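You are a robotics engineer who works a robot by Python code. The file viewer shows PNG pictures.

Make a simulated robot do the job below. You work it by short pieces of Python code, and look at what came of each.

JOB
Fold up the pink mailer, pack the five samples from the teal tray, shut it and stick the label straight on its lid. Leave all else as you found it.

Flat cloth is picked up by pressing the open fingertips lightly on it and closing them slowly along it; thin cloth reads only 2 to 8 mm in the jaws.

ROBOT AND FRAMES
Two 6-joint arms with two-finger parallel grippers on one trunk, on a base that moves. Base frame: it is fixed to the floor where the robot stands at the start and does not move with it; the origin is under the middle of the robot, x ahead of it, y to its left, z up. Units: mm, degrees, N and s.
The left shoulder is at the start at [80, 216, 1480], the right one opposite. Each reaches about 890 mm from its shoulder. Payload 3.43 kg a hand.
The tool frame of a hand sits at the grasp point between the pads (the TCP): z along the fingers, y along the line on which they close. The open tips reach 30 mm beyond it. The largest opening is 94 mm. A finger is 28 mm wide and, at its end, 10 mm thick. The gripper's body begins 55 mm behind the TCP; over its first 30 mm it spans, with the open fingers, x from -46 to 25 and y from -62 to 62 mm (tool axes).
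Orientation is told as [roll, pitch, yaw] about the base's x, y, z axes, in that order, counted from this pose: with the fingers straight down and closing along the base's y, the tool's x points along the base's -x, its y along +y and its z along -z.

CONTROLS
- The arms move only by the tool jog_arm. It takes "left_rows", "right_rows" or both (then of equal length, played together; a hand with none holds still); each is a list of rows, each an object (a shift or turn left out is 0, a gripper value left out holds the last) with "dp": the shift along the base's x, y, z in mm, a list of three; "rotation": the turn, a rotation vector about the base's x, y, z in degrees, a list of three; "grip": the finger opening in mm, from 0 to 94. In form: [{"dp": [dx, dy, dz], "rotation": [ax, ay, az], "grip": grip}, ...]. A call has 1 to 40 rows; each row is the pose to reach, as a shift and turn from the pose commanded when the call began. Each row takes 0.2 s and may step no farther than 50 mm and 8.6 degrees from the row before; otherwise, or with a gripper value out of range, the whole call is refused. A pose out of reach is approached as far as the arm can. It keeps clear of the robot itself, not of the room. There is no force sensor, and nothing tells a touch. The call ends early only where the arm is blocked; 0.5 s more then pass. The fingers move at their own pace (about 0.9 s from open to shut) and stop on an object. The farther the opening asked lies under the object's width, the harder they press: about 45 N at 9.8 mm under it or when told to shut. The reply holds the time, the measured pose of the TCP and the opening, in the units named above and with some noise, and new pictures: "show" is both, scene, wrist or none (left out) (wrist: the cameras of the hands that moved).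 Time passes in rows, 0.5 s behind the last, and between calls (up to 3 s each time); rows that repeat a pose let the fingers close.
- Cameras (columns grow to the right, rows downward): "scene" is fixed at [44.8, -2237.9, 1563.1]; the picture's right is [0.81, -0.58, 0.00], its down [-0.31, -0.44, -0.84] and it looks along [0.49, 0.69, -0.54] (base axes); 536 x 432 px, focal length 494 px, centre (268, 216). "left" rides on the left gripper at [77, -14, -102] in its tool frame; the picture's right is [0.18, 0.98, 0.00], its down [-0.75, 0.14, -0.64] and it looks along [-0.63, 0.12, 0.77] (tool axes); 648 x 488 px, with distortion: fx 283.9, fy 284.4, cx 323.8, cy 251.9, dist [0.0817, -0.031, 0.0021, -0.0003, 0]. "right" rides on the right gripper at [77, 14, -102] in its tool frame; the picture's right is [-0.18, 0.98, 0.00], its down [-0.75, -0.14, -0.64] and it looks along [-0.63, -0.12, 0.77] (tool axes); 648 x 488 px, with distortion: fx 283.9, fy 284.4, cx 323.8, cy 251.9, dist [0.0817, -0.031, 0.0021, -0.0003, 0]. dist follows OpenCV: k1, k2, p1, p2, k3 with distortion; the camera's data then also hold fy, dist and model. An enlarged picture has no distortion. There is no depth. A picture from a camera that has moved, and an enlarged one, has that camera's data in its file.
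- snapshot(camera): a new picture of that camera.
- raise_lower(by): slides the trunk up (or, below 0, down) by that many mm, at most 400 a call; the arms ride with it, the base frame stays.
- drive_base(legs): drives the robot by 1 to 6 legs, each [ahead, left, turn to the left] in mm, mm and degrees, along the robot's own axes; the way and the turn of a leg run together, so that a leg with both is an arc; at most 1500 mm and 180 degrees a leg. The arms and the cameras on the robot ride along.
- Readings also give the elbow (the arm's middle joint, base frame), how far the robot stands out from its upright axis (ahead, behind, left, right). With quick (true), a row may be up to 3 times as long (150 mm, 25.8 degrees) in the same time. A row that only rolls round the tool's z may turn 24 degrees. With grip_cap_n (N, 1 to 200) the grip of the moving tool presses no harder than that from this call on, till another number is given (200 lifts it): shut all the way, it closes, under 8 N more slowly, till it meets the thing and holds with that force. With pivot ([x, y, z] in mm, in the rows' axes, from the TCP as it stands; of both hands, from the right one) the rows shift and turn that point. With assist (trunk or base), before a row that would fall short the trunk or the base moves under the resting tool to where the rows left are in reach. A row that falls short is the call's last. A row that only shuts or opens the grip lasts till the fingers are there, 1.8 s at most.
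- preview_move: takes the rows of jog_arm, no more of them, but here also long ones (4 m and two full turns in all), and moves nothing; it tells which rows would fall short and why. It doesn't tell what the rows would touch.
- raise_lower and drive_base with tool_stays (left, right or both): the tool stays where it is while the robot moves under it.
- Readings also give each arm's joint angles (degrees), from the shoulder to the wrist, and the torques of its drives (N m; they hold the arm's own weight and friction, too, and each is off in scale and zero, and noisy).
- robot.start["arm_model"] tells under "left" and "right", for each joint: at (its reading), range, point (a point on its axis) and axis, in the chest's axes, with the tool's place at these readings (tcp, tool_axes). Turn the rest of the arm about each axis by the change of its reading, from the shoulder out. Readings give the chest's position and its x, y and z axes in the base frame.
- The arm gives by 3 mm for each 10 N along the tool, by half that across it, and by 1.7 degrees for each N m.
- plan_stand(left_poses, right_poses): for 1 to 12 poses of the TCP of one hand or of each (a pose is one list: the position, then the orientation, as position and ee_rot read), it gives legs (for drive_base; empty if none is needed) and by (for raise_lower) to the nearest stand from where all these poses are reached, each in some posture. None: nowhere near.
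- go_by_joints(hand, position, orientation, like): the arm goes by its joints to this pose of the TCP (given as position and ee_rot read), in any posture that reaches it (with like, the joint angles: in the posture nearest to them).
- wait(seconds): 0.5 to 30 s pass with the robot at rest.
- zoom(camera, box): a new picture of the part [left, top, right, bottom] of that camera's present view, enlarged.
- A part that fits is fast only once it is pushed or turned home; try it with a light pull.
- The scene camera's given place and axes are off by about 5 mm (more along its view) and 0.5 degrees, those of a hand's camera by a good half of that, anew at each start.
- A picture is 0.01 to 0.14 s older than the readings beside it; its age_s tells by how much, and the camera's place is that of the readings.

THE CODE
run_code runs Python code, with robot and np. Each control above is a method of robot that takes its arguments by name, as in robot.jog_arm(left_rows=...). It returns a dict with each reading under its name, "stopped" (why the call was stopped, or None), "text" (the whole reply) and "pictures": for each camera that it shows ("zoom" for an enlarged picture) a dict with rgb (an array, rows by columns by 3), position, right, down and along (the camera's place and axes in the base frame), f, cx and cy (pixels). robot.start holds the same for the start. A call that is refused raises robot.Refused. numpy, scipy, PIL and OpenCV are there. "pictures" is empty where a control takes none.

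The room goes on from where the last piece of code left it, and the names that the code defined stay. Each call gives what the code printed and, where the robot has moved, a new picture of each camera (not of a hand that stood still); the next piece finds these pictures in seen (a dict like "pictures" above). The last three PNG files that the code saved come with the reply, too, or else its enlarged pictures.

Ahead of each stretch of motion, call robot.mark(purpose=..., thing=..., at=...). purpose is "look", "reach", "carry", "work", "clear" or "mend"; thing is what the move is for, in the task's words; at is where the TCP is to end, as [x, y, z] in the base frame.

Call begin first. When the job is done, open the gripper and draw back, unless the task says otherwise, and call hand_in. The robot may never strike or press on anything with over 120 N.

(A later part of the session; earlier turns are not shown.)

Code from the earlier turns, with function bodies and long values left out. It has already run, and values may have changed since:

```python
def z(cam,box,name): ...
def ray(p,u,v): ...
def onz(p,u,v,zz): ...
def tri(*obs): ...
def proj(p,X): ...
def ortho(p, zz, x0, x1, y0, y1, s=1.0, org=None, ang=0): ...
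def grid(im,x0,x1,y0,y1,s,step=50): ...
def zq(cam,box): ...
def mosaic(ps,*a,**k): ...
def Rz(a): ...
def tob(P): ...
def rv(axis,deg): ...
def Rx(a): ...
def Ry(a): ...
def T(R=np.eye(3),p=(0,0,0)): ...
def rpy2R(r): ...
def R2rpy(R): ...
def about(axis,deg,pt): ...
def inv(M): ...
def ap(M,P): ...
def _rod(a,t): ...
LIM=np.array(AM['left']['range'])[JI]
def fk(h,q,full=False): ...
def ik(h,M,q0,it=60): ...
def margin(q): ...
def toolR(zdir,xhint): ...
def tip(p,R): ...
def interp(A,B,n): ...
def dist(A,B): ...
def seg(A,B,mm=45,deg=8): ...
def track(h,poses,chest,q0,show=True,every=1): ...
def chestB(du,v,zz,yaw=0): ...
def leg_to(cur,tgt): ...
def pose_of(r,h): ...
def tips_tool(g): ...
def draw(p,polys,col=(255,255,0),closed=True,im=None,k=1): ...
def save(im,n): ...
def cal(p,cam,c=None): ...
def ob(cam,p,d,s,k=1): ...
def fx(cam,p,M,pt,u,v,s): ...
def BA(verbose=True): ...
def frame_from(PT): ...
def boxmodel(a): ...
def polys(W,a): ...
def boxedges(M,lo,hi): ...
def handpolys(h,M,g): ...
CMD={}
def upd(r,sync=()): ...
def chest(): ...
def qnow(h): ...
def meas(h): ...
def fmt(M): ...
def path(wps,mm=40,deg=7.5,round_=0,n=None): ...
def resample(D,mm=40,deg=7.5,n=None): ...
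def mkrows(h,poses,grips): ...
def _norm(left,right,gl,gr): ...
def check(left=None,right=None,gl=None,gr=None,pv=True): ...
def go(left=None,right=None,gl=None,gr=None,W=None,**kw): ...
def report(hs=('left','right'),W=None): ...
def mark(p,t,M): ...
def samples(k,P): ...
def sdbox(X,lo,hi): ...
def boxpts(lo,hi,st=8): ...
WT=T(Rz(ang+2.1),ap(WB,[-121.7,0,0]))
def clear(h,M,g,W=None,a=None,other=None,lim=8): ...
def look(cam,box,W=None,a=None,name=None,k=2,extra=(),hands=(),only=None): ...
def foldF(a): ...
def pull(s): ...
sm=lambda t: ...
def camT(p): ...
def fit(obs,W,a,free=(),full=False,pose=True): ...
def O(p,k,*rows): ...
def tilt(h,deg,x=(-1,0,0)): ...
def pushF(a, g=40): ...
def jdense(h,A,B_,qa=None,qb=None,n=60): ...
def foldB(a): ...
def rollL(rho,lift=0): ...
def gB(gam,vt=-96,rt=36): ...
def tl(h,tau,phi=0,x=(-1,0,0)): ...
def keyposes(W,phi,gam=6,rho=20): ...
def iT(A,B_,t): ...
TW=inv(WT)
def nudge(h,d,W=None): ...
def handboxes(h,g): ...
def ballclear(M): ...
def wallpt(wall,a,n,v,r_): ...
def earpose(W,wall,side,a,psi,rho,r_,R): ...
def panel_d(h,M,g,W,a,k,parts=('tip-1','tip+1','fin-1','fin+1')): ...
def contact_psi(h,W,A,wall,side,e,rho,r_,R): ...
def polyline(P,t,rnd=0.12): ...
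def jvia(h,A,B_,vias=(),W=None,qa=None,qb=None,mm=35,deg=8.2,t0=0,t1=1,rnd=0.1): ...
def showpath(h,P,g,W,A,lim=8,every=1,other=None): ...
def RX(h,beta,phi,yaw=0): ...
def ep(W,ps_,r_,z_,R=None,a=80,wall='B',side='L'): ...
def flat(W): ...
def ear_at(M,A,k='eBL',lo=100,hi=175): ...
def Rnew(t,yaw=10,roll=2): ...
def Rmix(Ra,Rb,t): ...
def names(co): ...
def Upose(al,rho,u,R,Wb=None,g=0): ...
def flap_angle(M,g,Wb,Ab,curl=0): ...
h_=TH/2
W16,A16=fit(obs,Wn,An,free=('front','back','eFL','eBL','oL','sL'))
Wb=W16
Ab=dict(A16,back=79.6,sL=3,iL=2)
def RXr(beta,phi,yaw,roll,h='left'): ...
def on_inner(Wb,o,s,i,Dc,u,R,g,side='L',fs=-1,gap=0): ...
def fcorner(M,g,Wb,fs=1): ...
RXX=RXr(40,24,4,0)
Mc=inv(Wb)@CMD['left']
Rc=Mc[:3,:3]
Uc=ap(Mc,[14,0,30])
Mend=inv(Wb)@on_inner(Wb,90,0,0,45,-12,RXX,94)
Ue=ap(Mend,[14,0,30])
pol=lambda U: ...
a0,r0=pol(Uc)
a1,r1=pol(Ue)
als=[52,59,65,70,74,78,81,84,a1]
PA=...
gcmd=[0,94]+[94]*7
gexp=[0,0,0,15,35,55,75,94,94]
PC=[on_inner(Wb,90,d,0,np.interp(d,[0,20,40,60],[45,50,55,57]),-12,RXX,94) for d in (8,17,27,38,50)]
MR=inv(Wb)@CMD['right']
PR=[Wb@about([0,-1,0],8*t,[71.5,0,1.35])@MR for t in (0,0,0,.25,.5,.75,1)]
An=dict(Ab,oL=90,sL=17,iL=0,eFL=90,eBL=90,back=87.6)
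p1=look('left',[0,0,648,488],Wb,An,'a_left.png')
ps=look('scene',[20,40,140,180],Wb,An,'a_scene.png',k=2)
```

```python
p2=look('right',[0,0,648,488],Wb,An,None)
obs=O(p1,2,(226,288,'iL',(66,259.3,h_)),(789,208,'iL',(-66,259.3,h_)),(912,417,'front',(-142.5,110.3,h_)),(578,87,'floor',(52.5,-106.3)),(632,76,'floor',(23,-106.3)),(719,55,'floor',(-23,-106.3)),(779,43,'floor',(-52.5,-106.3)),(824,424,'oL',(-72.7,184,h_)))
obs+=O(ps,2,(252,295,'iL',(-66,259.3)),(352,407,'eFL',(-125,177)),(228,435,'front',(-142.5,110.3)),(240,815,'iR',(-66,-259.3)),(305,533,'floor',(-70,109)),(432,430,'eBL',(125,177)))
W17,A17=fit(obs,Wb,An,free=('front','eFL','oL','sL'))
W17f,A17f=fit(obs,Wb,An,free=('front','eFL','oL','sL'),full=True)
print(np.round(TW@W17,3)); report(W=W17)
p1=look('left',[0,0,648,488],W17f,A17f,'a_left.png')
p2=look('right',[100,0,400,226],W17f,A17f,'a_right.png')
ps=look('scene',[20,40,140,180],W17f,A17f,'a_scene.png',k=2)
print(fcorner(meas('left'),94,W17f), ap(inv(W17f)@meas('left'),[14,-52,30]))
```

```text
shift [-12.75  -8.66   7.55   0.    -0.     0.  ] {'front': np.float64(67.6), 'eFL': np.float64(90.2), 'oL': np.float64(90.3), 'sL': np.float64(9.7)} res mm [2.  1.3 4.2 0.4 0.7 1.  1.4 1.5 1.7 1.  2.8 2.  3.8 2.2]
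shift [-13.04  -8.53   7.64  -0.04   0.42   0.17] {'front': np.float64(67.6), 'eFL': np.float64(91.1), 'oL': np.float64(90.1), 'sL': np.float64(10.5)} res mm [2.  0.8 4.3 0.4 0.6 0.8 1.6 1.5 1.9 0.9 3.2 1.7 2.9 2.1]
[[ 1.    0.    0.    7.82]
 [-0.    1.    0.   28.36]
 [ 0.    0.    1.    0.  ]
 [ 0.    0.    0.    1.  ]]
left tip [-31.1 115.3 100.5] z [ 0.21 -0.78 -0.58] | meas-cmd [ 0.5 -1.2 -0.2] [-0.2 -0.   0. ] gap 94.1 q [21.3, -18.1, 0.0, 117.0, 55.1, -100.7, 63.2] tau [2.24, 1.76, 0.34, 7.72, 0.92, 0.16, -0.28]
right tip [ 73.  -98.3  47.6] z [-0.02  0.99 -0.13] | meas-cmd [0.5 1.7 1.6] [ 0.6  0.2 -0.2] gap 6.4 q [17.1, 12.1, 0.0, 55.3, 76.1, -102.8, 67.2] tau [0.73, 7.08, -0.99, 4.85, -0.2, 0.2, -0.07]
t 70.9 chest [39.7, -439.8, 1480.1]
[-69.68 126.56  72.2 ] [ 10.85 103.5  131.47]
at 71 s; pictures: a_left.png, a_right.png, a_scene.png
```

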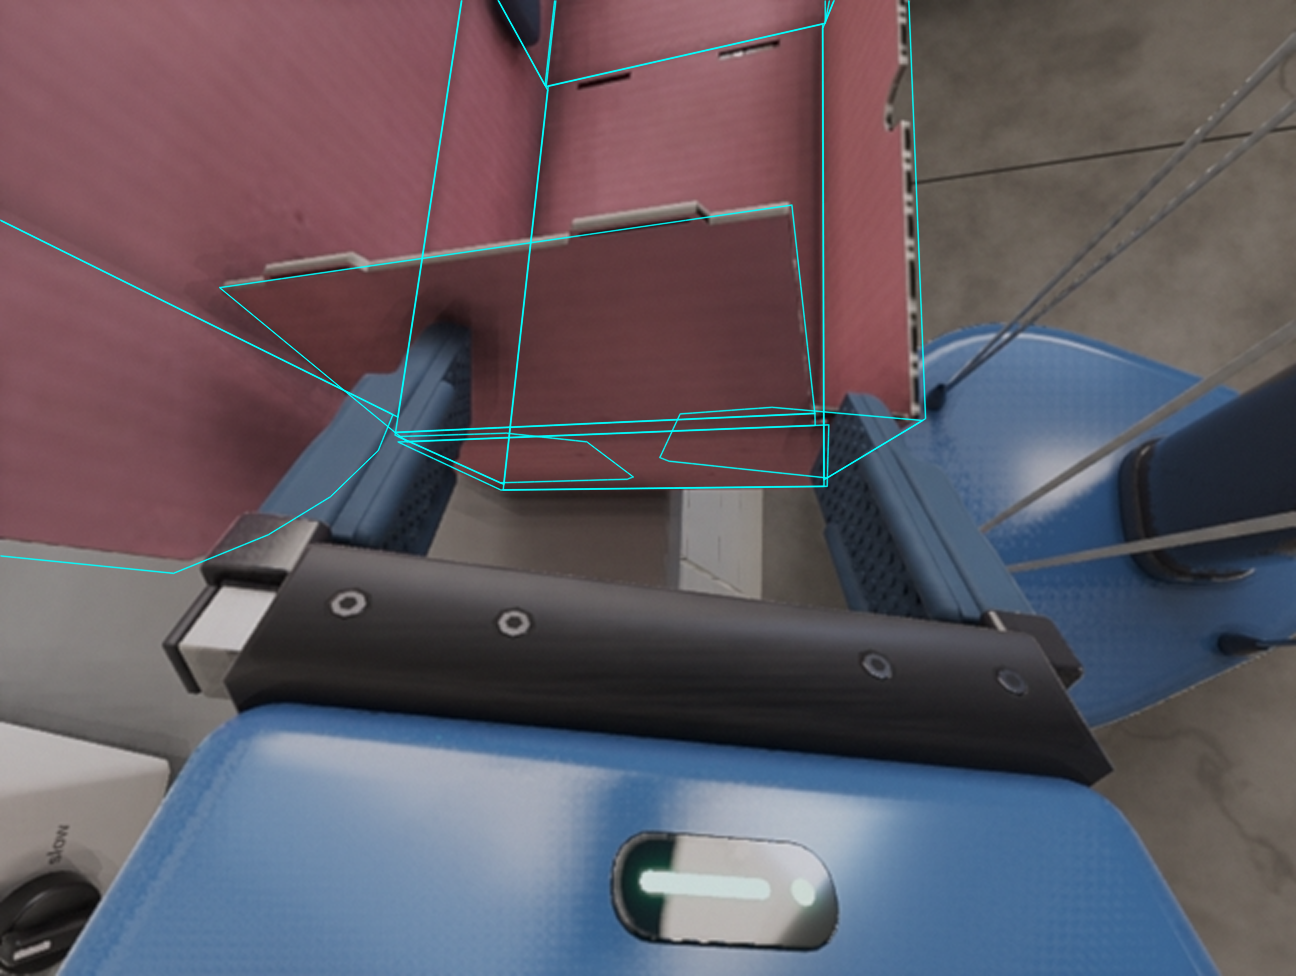

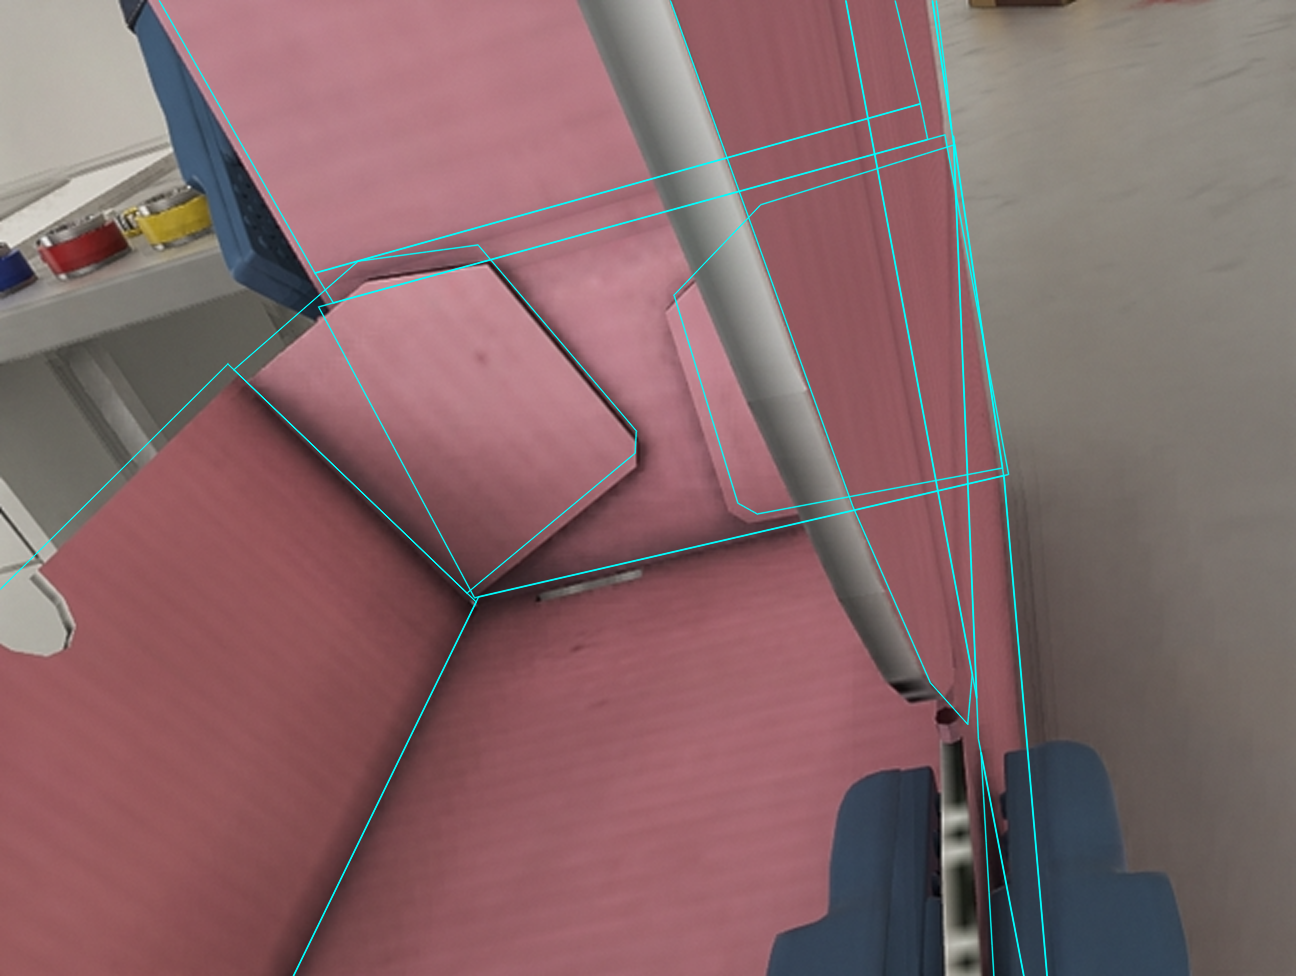

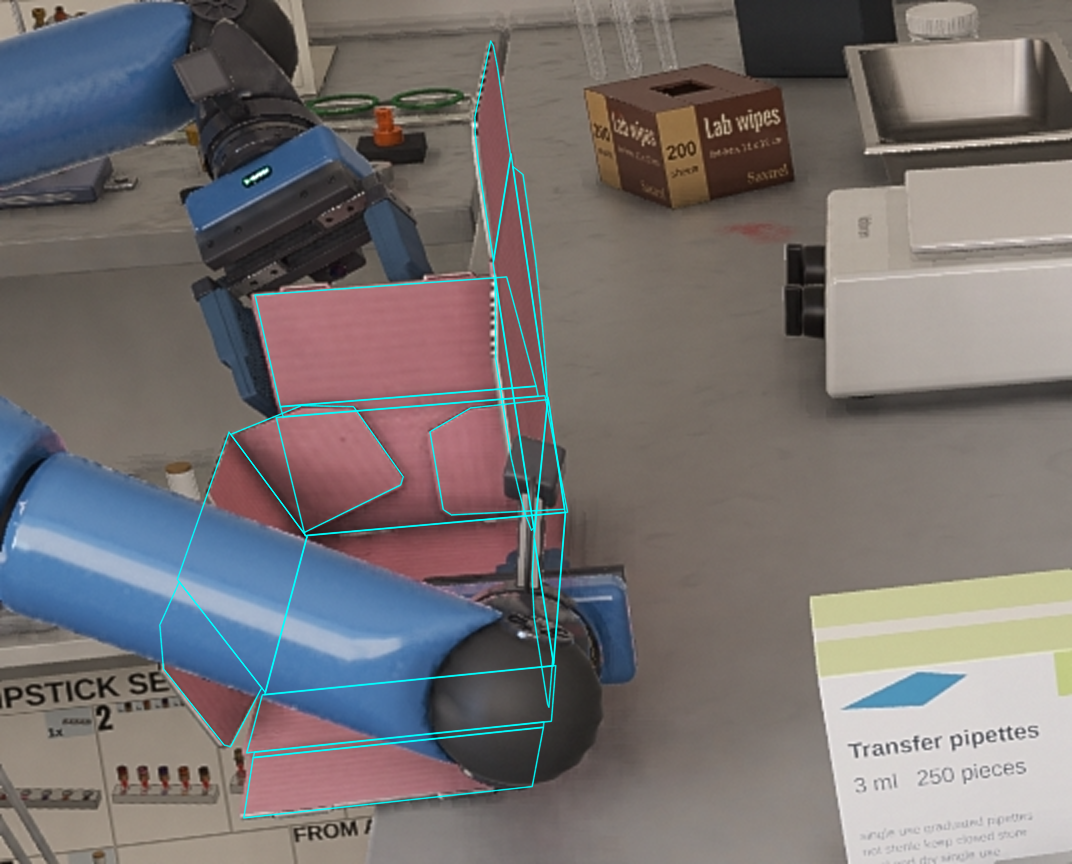

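```python
Wb=W17; Ab=dict(A17,front=68,eFL=90,eBL=90,back=87.6)
UT=np.array([14,-52,30.])
def rearU(P,R,Wb): return Wb@T(R,np.array(P,float)-R@UT)
Mc=inv(Wb)@CMD['left']; Rc=Mc[:3,:3]; Uc=ap(Mc,UT); a0,r0=pol(Uc); print(Uc,a0,r0)
RXX=RXr(40,24,2,0)
st=[(86,0),(76,.05),(66,.3),(60,.65),(62,.95),(71,1),(81,1),(89.5,1)]
PA=[rearU([Uc[0]+(-32-Uc[0])*t,113+r0*np.cos(np.radians(al)),1.35+r0*np.sin(np.radians(al))],Rmix(Rc,RXX,t),Wb) for al,t in st]
D0=r0-71
PC=[rearU([-32,113-D0*np.sin(np.radians(d))+.5*np.cos(np.radians(d)),72.35+D0*np.cos(np.radians(d))+.5*np.sin(np.radians(d))],RXX,Wb) for d in (8,16,24,32)]
for M in PA:
    o=flap_angle(M,94,Wb,dict(Ab,sL=0))
    print(np.round(fcorner(M,94,Wb)),o,clear('left',M,94,Wb,dict(Ab,oL=o,sL=0,iL=0,eFL=80 if o<80 else 90),lim=10))
for M,d in zip(PC,(8,16,24,32)): print(np.round(fcorner(M,94,Wb)),clear('left',M,94,Wb,dict(Ab,oL=90,sL=d,iL=0),lim=12))
MR=inv(Wb)@CMD['right']
PR=[Wb@T(p=[0,0,-.5*t])@about([-1,0,0],1.6*t,[0,-110,0])@MR for t in (.5,1)]
check(left=PA+PC,right=PR)
```

```text
[ 10.89 104.88 131.52] 93.56918491613332 130.41907274410863
[-70. 145.  73.] 86.0 {'tip-1/iL': -0.9}
[-72. 167.  69.] 76.0 {'tip-1/iL': -1.0}
[-84. 187.  62.] 66.0 {'tip-1/iL': -1.5, 'fin-1/iL': 9.1}
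[-99. 196.  56.] 60.0 {'tip-1/iL': -1.7, 'fin-1/iL': 7.6}
[-113.  190.   58.] 62.0 {'tip-1/iL': -1.0, 'fin-1/iL': 7.9}
[-115.  171.   66.] 71.0 {'tip-1/iL': -1.3}
[-115.  149.   72.] 81.0 {'tip-1/iL': -1.0}
[-115.  129.   73.] 89.0 {'tip-1/iL': -1.5}
[-115.  120.   73.] {'tip-1/iL': -0.3}
[-115.  112.   71.] {'tip-1/iL': -0.4}
[-115.  105.   68.] {'tip-1/iL': -0.8}
[-115.   97.   64.] {'tip-1/iL': -1.2}
left 12 rows; margin 4 maxstep [6. 3. 3. 1. 4. 4.] err 0.0 end [ 19. -30. 123.  54. -91.  63.]
right 12 rows; margin 13 maxstep [0. 0. 1. 1. 0. 1.] err 0.0 end [  17.   11.   57.   74. -102.   68.]
left hand would fall short: row 4, 5, 6, 7, 8, 9, 10, 11, 12 (row 4: the arm would meet the robot's body; short by 21.0 mm and 2.0 degrees; the last pose is in reach with the trunk moved by -100.0 mm; with assist the robot looks for a place from which the rows are in reach)
at 71 s; pictures: scene
```

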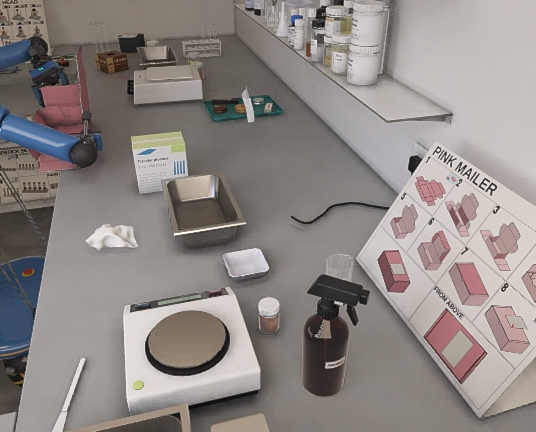

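```python
for nm,d in (('now',(0,0,0)),('back60',(-60,0,0)),('back100',(-100,0,0)),('down100',(0,0,-100)),('b60 d60',(-60,0,-60)),('b80 l40',(-80,40,0))):
    Cn=chest().copy(); Cn[:3,3]+=WT[:3,:3]@np.array(d,float)
    print(nm)
    for h,P in(('left',[PA[3],PA[5],PC[-1],Wb@tip([-20,95,15],RX('left',75,15,0)),Wb@tip([0,110,15],tl('left',0,15))]),('right',[PR[-1],Wb@tip([-60,-250,-28],RX('right',35,0,35))])):
        q=qnow(h); out=[]
        for M in P:
            q,e=ik(h,inv(Cn)@M,q); out.append(str(np.round(q).astype(int))+('' if e<1 else ' ERR'))
        print('  ',h,*out)
```

```text
now
   left [  40  -18  114   54 -111   51] [  38  -24  120   54 -109   54] [ 19 -30 123  54 -91  63] [-14 -20 117  11 -80 101] [-23 -15 115  -6 -86  22]
   right [  17   11   57   74 -102   68] [ 56 -17  92  51 -97  66]
back60
   left [  32  -10  108   55 -106   57] [  30  -16  114   55 -103   61] [ 14 -20 117  54 -89  69] [-11 -10 110  12 -82  99] [-19  -6 107  -5 -87  18]
   right [ 15  25  36  74 -98  61] [ 45 -11  88  54 -90  73]
back100
   left [  28   -5  102   55 -103   60] [  26  -10  109   55 -100   64] [ 12 -14 112  53 -88  71] [-10  -4 104  13 -83  97] [-17   0 100  -4 -86  16]
   right [ 14  33  25  74 -96  58] ERR [ 40  -7  83  55 -85  77]
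down100
   left [  40  -16  130   61 -121   69] [  38  -21  136   61 -119   72] [  19  -28  140   56 -102   79] [-14 -17 133  11 -99 105] [ -23  -11  130   -6 -105   20]
   right [  17    6   84   80 -107   89] [  56  -21  113   54 -108   80]
b60 d60
   left [  32   -9  118   58 -112   67] [  30  -14  124   58 -109   70] [ 14 -19 127  54 -96  78] [-11  -9 119  12 -93 101] [-19  -4 116  -5 -98  17]
   right [  15   18   60   77 -102   77] [ 45 -14 101  54 -96  82]
b80 l40
   left [ 23 -11 108  55 -99  62] [ 20 -15 114  54 -95  67] [  4 -18 116  52 -81  76] [-18  -6 105  10 -81 105] [-24  -1 101  -6 -87  23]
   right [  19   32   25   71 -100   56] ERR [ 48  -5  81  53 -92  72]
at 71 s; pictures: none, as the robot has not moved
```

```python
mark('work','left side wall of the pink mailer',CMD['left'])
r=robot.drive_base(legs=[[-60,0,0]],tool_stays='both')
print(r['text']); upd(r); report(W=Wb)
```

```text
time_s: 72.6
left_position: [414.5, -420.0, 1016.5]
left_ee_rot: [-35.1, 44.6, 39.8]
left_finger_gap: 94.1
left_joint angles: [17.3, -9.0, 0.0, 109.2, 55.1, -98.2, 66.5]
left_joint torques: [2.36, 4.09, 0.17, 8.0, 0.77, 0.31, -0.33]
left_elbow: [110.2, -241.7, 1115.9]
right_position: [424.1, -710.5, 950.1]
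right_ee_rot: [-17.4, 82.0, -127.0]
right_finger_gap: 6.4
right_joint angles: [14.9, 26.7, 0.0, 32.1, 75.6, -98.8, 59.1]
right_joint torques: [1.13, 10.69, -0.9, 4.61, -0.45, 0.5, -0.05]
right_elbow: [147.3, -760.3, 1173.1]
trunk travel left (down, up): [-811.0, 29.0]
robot x, y, heading: [-16.7, -421.6, -19.5]
stands out: [565.0, 395.0, 364.0, 376.0]
chest position: [-17.9, -417.9, 1480.0]
chest axes: [[0.9421, -0.3354, 0.0011], [0.3354, 0.9421, -0.0004], [-0.0009, 0.0008, 1.0]]
left tip [-30.4 117.2 100.4] z [ 0.21 -0.78 -0.58] | meas-cmd [ 1.2  0.8 -0.3] [-0.3 -0.2 -0.1] gap 94.1 q [17.3, -9.0, 0.0, 109.2, 55.1, -98.2, 66.5] tau [2.36, 4.09, 0.17, 8.0, 0.77, 0.31, -0.33]
right tip [ 72.9 -98.5  47.5] z [-0.02  0.99 -0.13] | meas-cmd [0.3 1.5 1.6] [ 0.5  0.1 -0.3] gap 6.4 q [14.9, 26.7, 0.0, 32.1, 75.6, -98.8, 59.1] tau [1.13, 10.69, -0.9, 4.61, -0.45, 0.5, -0.05]
t 72.6 chest [-17.9, -417.9, 1480.0]
at 73 s; pictures: scene
```

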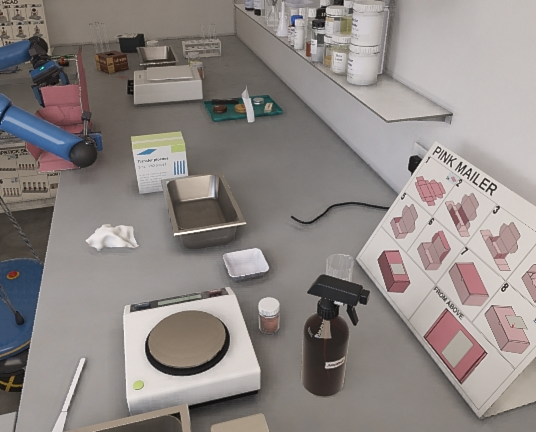

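```python
check(left=PA+PC,right=PR)
p1=look('left',[0,0,648,488],Wb,Ab,'a_left.png')
```

```text
left 12 rows; margin 9 maxstep [4. 3. 3. 0. 3. 3.] err 0.0 end [ 14. -20. 117.  54. -89.  69.]
right 12 rows; margin 17 maxstep [0. 1. 2. 1. 0. 1.] err 0.0 end [ 15.  26.  35.  74. -98.  61.]
every row is in reach
at 73 s; pictures: scene, a_left.png
```

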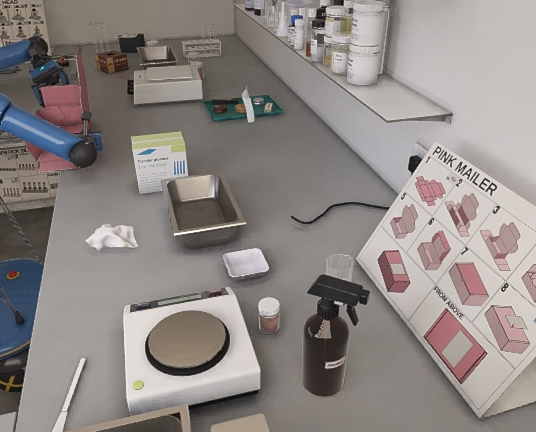

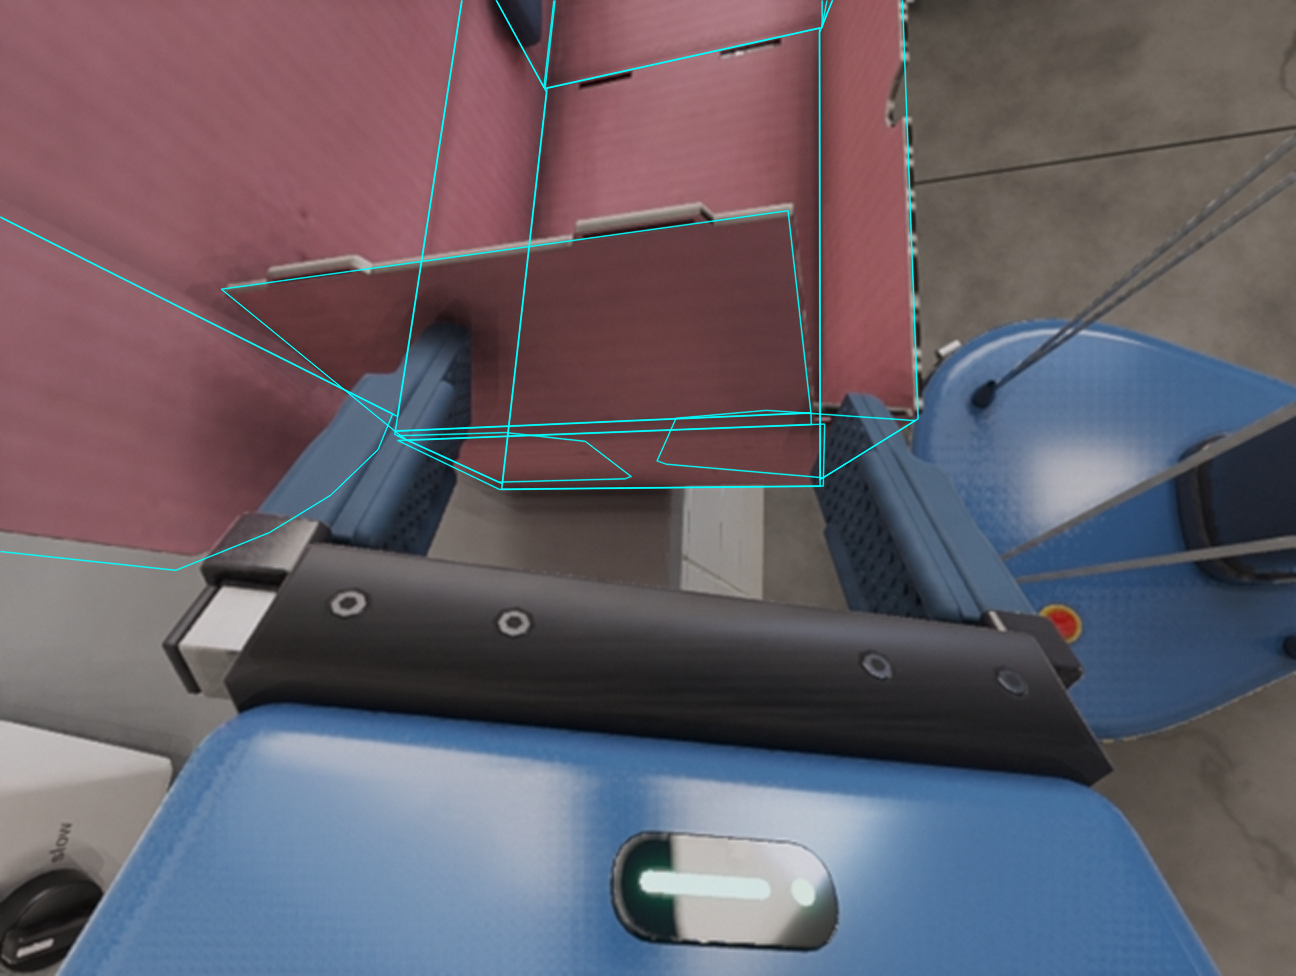

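```python
mark('work','left side wall of the pink mailer',PC[1])
r=go(left=PA+PC[:2],right=PR,W=Wb)
An=dict(Ab,oL=90,sL=16,iL=0)
p1=look('left',[0,0,648,488],Wb,An,'a_left.png')
ps=look('scene',[20,40,140,180],Wb,An,'a_scene.png',k=2)
```

```text
left tip [-73.6 105.4  96.9] z [ 0.28 -0.76 -0.58] | meas-cmd [ 1.9  0.9 -1.9] [-0.3  0.1 -0.2] gap 94.1 q [18.1, -19.2, 0.0, 117.4, 54.4, -93.5, 67.7] tau [1.8, 1.03, 0.27, 8.16, 0.83, 0.09, -0.34]
right tip [ 73.1 -99.1  49. ] z [-0.02  0.99 -0.14] | meas-cmd [ 0.6 -0.5  3.2] [ 1.9  0.6 -0.3] gap 6.4 q [14.8, 25.7, 0.0, 34.6, 75.6, -98.9, 60.9] tau [0.27, 12.47, -1.05, 5.03, 0.03, -0.07, -0.09]
t 75.0 chest [-16.1, -420.1, 1479.8]
at 75 s; pictures: scene, left, a_left.png, a_scene.png
```

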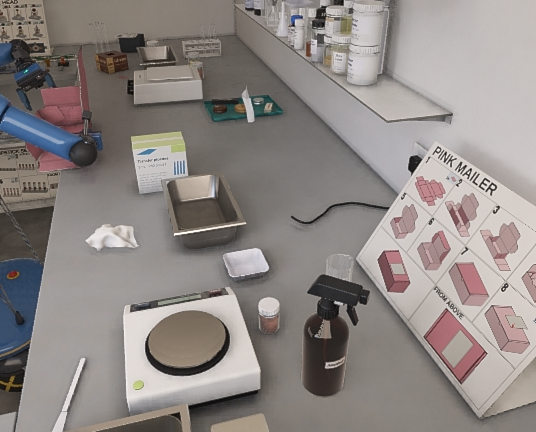

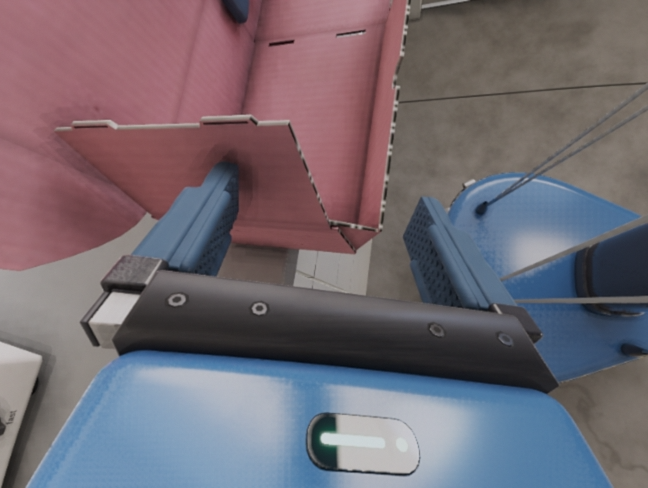

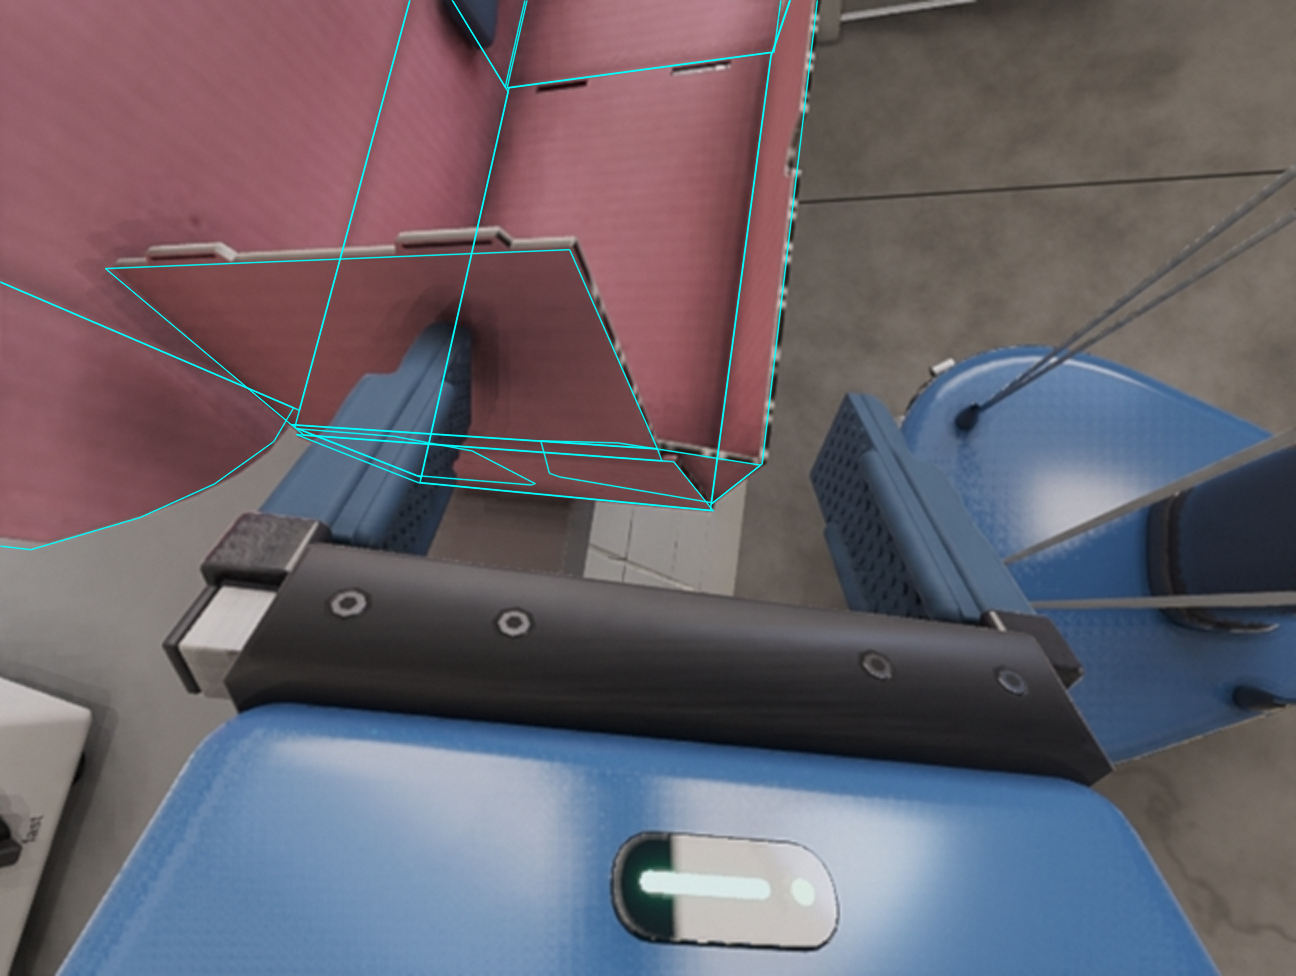

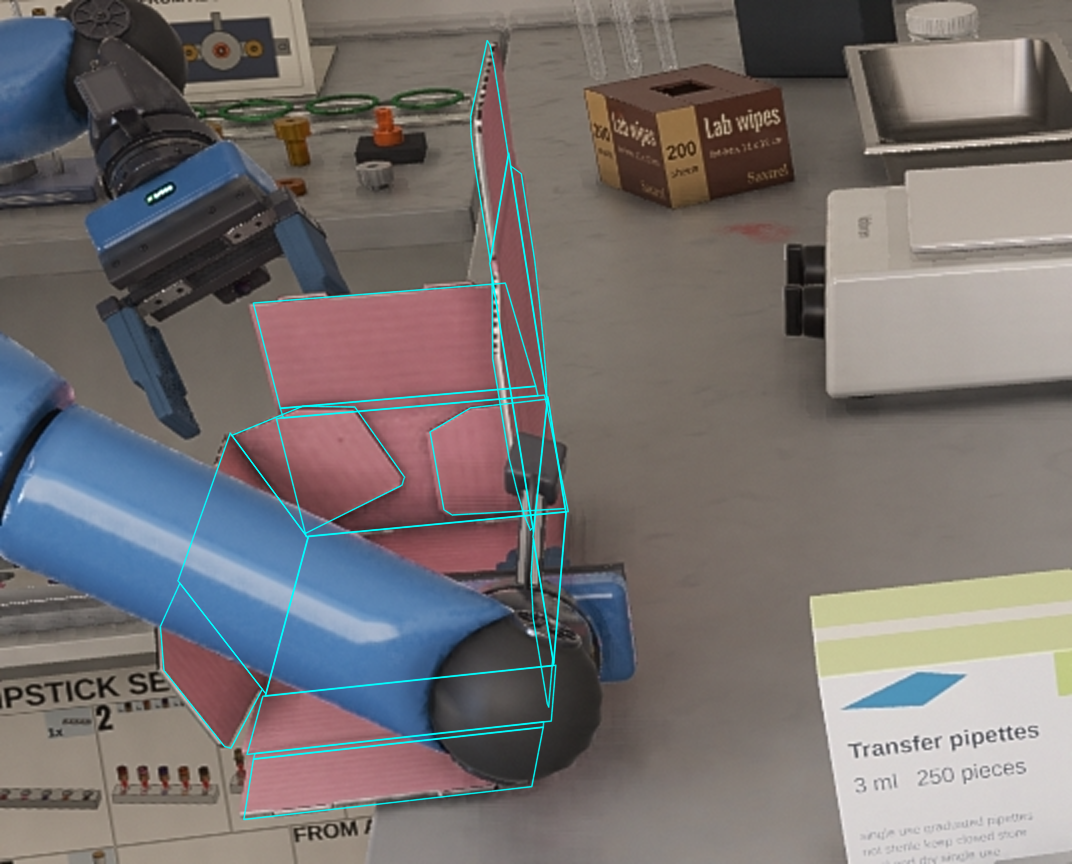

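```python
def xpose(Wb,o,s,i,Dc,u,R,uf):
    g=70.
    for _ in range(8):
        M=on_inner(Wb,o,s,i,Dc,u,R,g); f=fcorner(M,g,Wb)
        g=float(np.clip(g+(f[0]-uf)/abs(R[0,1]),0,94))
    return on_inner(Wb,o,s,i,Dc,u,R,g),g
print(ap(inv(Wb)@CMD['left'],[0,-52,30]))
st=[(22,53,-27,3,-108),(28,54,-21,6,-98),(34,55,-16,8,-88),(40,56,-12,8,-80),(45,56,-10,8,-75),(50,57,-10,8,-73.5)]
PD=[];GD=[]
for d,Dc,u,ro,uf in st:
    M,g=xpose(Wb,90,d,0,Dc,u,RXr(40,24,2,ro),uf); PD.append(M); GD.append(g)
    f=fcorner(M,g,Wb); fr=min(90,np.degrees(np.arctan2(f[2]-1.35,-(f[0]+1.35)-71.5))); fr=max(fr,68)
    print(d,round(g),np.round(f),np.round(ap(inv(Wb)@M,[0,0,30])),round(fr),clear('left',M,g,Wb,dict(Ab,front=fr,oL=90,sL=d,iL=0),lim=10))
check(left=PD,gl=GD)
```

```text
[-27.95 106.25 119.81]
22 90 [-108.  109.   74.] [-72.  99. 102.] 68 {'tip+1/front': 9.4, 'tip-1/iL': 0.6}
28 88 [-98. 105.  70.] [-64.  94.  99.] 70 {'tip+1/front': 0.5, 'tip+1/eFL': 4.4, 'tip-1/iL': 0.5}
34 84 [-88. 101.  68.] [-57.  89.  97.] 77 {'tip+1/front': 0.4, 'tip+1/eFL': 3.9, 'tip-1/iL': 0.2}
40 80 [-80.  94.  68.] [-51.  82.  95.] 84 {'tip+1/front': -0.4, 'fin+1/front': 8.5, 'tip+1/eFL': 7.0, 'fin+1/eFL': 9.7, 'tip-1/iL': 0.3}
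45 76 [-75.  89.  66.] [-47.  78.  92.] 88 {'tip+1/front': 0.6, 'fin+1/front': 7.1, 'tip+1/eFL': 8.7, 'fin+1/eFL': 9.0, 'tip-1/iL': -0.0}
50 74 [-73.  86.  64.] [-46.  74.  91.] 89 {'tip+1/front': 0.0, 'fin+1/front': 6.5, 'tip-1/iL': 0.1, 'tip+1/iL': 9.8, 'fin+1/iL': 9.7}
left 6 rows; margin 23 maxstep [2. 1. 1. 0. 2. 2.] err 0.0 end [  9. -16. 114.  53. -86.  64.]
every row is in reach
at 75 s; pictures: scene
```

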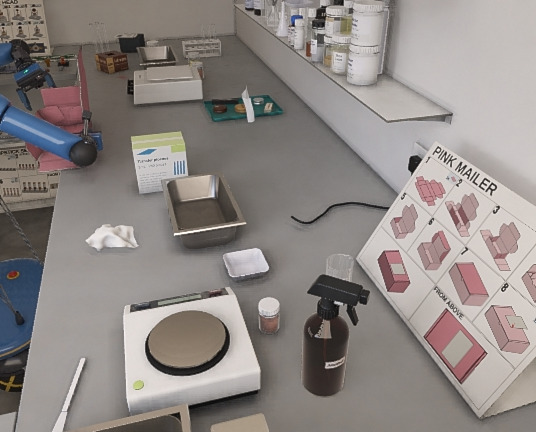

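```python
def xpose2(Wb,o,s,i,Dc,R,uf,g=94):
    M=on_inner(Wb,o,s,i,Dc,0,R,g); return on_inner(Wb,o,s,i,Dc,uf-fcorner(M,g,Wb)[0],R,g)
st=[(22,49,4,-110),(28,50,8,-102),(33,51,11,-93),(38,52,12,-85),(43,53,12,-78),(48,54,12,-73)]
PD=[]
for d,Dc,ro,uf in st:
    M=xpose2(Wb,90,d,0,Dc,RXr(40,24,2,ro),uf); PD.append(M)
    f=fcorner(M,94,Wb); fr=min(90,np.degrees(np.arctan2(f[2]-1.35,-(f[0]+1.35)-71.5))); fr=max(fr,68)
    print(d,np.round(f),'rear',np.round(ap(inv(Wb)@M,[0,-52,30])),round(fr),clear('left',M,94,Wb,dict(Ab,front=fr,oL=90,sL=d,iL=0),lim=10))
check(left=PD)
```

```text
22 [-110.  111.   67.] rear [-26. 101. 120.] 68 {'tip-1/iL': 0.6}
28 [-102.  110.   62.] rear [-22.  95. 119.] 68 {'tip+1/front': 4.0, 'tip+1/eFL': 4.1, 'tip-1/iL': 0.2}
33 [-93. 108.  58.] rear [-15.  89. 118.] 70 {'tip+1/front': -0.1, 'tip+1/eFL': -0.1, 'tip-1/iL': 0.1}
38 [-85. 104.  55.] rear [ -8.  84. 116.] 77 {'tip+1/front': 0.1, 'fin+1/front': 7.3, 'tip+1/eFL': 0.8, 'fin+1/eFL': 7.7, 'tip-1/iL': -0.3}
43 [-78.  99.  52.] rear [ -1.  79. 113.] 84 {'tip+1/front': -0.4, 'fin+1/front': 6.2, 'tip+1/eFL': 2.7, 'fin+1/eFL': 6.2, 'tip+1/oL': 8.0, 'fin+1/oL': 9.8, 'tip-1/iL': 0.2}
48 [-73.  94.  50.] rear [  4.  75. 111.] 90 {'tip+1/front': -0.0, 'fin+1/front': 5.6, 'tip+1/eFL': 4.9, 'fin+1/eFL': 5.7, 'tip+1/oL': 4.9, 'fin+1/oL': 4.9, 'tip-1/iL': -0.0}
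left 6 rows; margin 23 maxstep [1. 1. 1. 0. 1. 4.] err 0.0 end [ 10. -15. 111.  53. -86.  59.]
every row is in reach
at 75 s; pictures: scene
```

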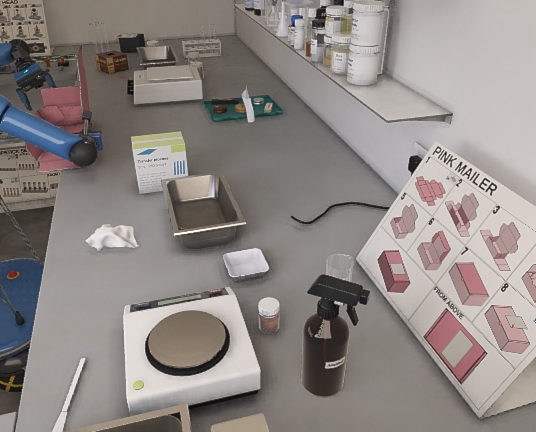

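```python
st=[(22,49,4,6,-110),(28,50,8,10,-102),(33,51,11,12,-93),(38,52,12,12,-85),(43,53,12,12,-78),(48,54,12,12,-73)]
PD=[];ok=True
for d,Dc,ro,yw,uf in st:
    M=xpose2(Wb,90,d,0,Dc,RXr(40,24,yw,ro),uf); PD.append(M)
    f=fcorner(M,94,Wb); fr=min(90,np.degrees(np.arctan2(f[2]-1.35,-(f[0]+1.35)-71.5))); fr=max(fr,68)
    c_=clear('left',M,94,Wb,dict(Ab,front=fr,oL=90,sL=d,iL=0),lim=10)
    print(d,np.round(f),'rear',np.round(ap(inv(Wb)@M,[0,-52,30])),round(fr),c_)
    ok&=all(v>-1.5 for v in c_.values()) and all(k[:3] in('tip','fin') for k in c_)
print(ok)
if ok:
    mark('work','left side wall and front wall of the pink mailer',PD[-1])
    r=go(left=PD,W=Wb)
    An=dict(Ab,oL=90,sL=48,iL=0,front=89)
    p1=look('left',[0,0,648,488],Wb,An,'a_left.png')
    p2=look('right',[100,0,400,226],Wb,An,'a_right.png')
    ps=look('scene',[20,40,140,180],Wb,An,'a_scene.png',k=2)
```

```text
22 [-110.  106.   67.] rear [-26. 101. 120.] 68 {'tip+1/front': 10.0, 'tip-1/iL': 0.6}
28 [-102.   99.   62.] rear [-20.  96. 120.] 68 {'tip+1/front': 3.9, 'tip+1/eFL': 7.3, 'tip-1/iL': -0.0}
33 [-93.  95.  58.] rear [-13.  91. 119.] 71 {'tip+1/front': -0.1, 'fin+1/front': 5.2, 'tip+1/eFL': 4.4, 'fin+1/eFL': 6.2, 'tip-1/iL': 0.5}
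38 [-85.  91.  56.] rear [ -6.  85. 117.] 77 {'tip+1/front': -0.1, 'fin+1/front': 5.9, 'tip+1/eFL': 6.5, 'fin+1/eFL': 6.5, 'tip-1/iL': 0.0}
43 [-78.  86.  53.] rear [  1.  80. 114.] 84 {'tip+1/front': -0.0, 'fin+1/front': 7.4, 'tip-1/iL': 0.6}
48 [-73.  81.  50.] rear [  6.  75. 111.] 90 {'tip+1/front': 0.9, 'fin+1/front': 8.5, 'tip-1/iL': 0.2}
True
left tip [-37.8  74.6  83.4] z [ 0.41 -0.7  -0.59] | meas-cmd [0.1 1.5 0.5] [-0.1  0.2 -0.1] gap 94.1 q [6.8, -19.7, 0.0, 115.3, 50.5, -75.1, 66.5] tau [1.49, 2.62, -0.23, 8.87, 0.81, 0.93, -0.13]
t 76.5 chest [-17.0, -419.9, 1479.8]
at 76 s; pictures: scene, left, a_left.png, a_right.png, a_scene.png
```

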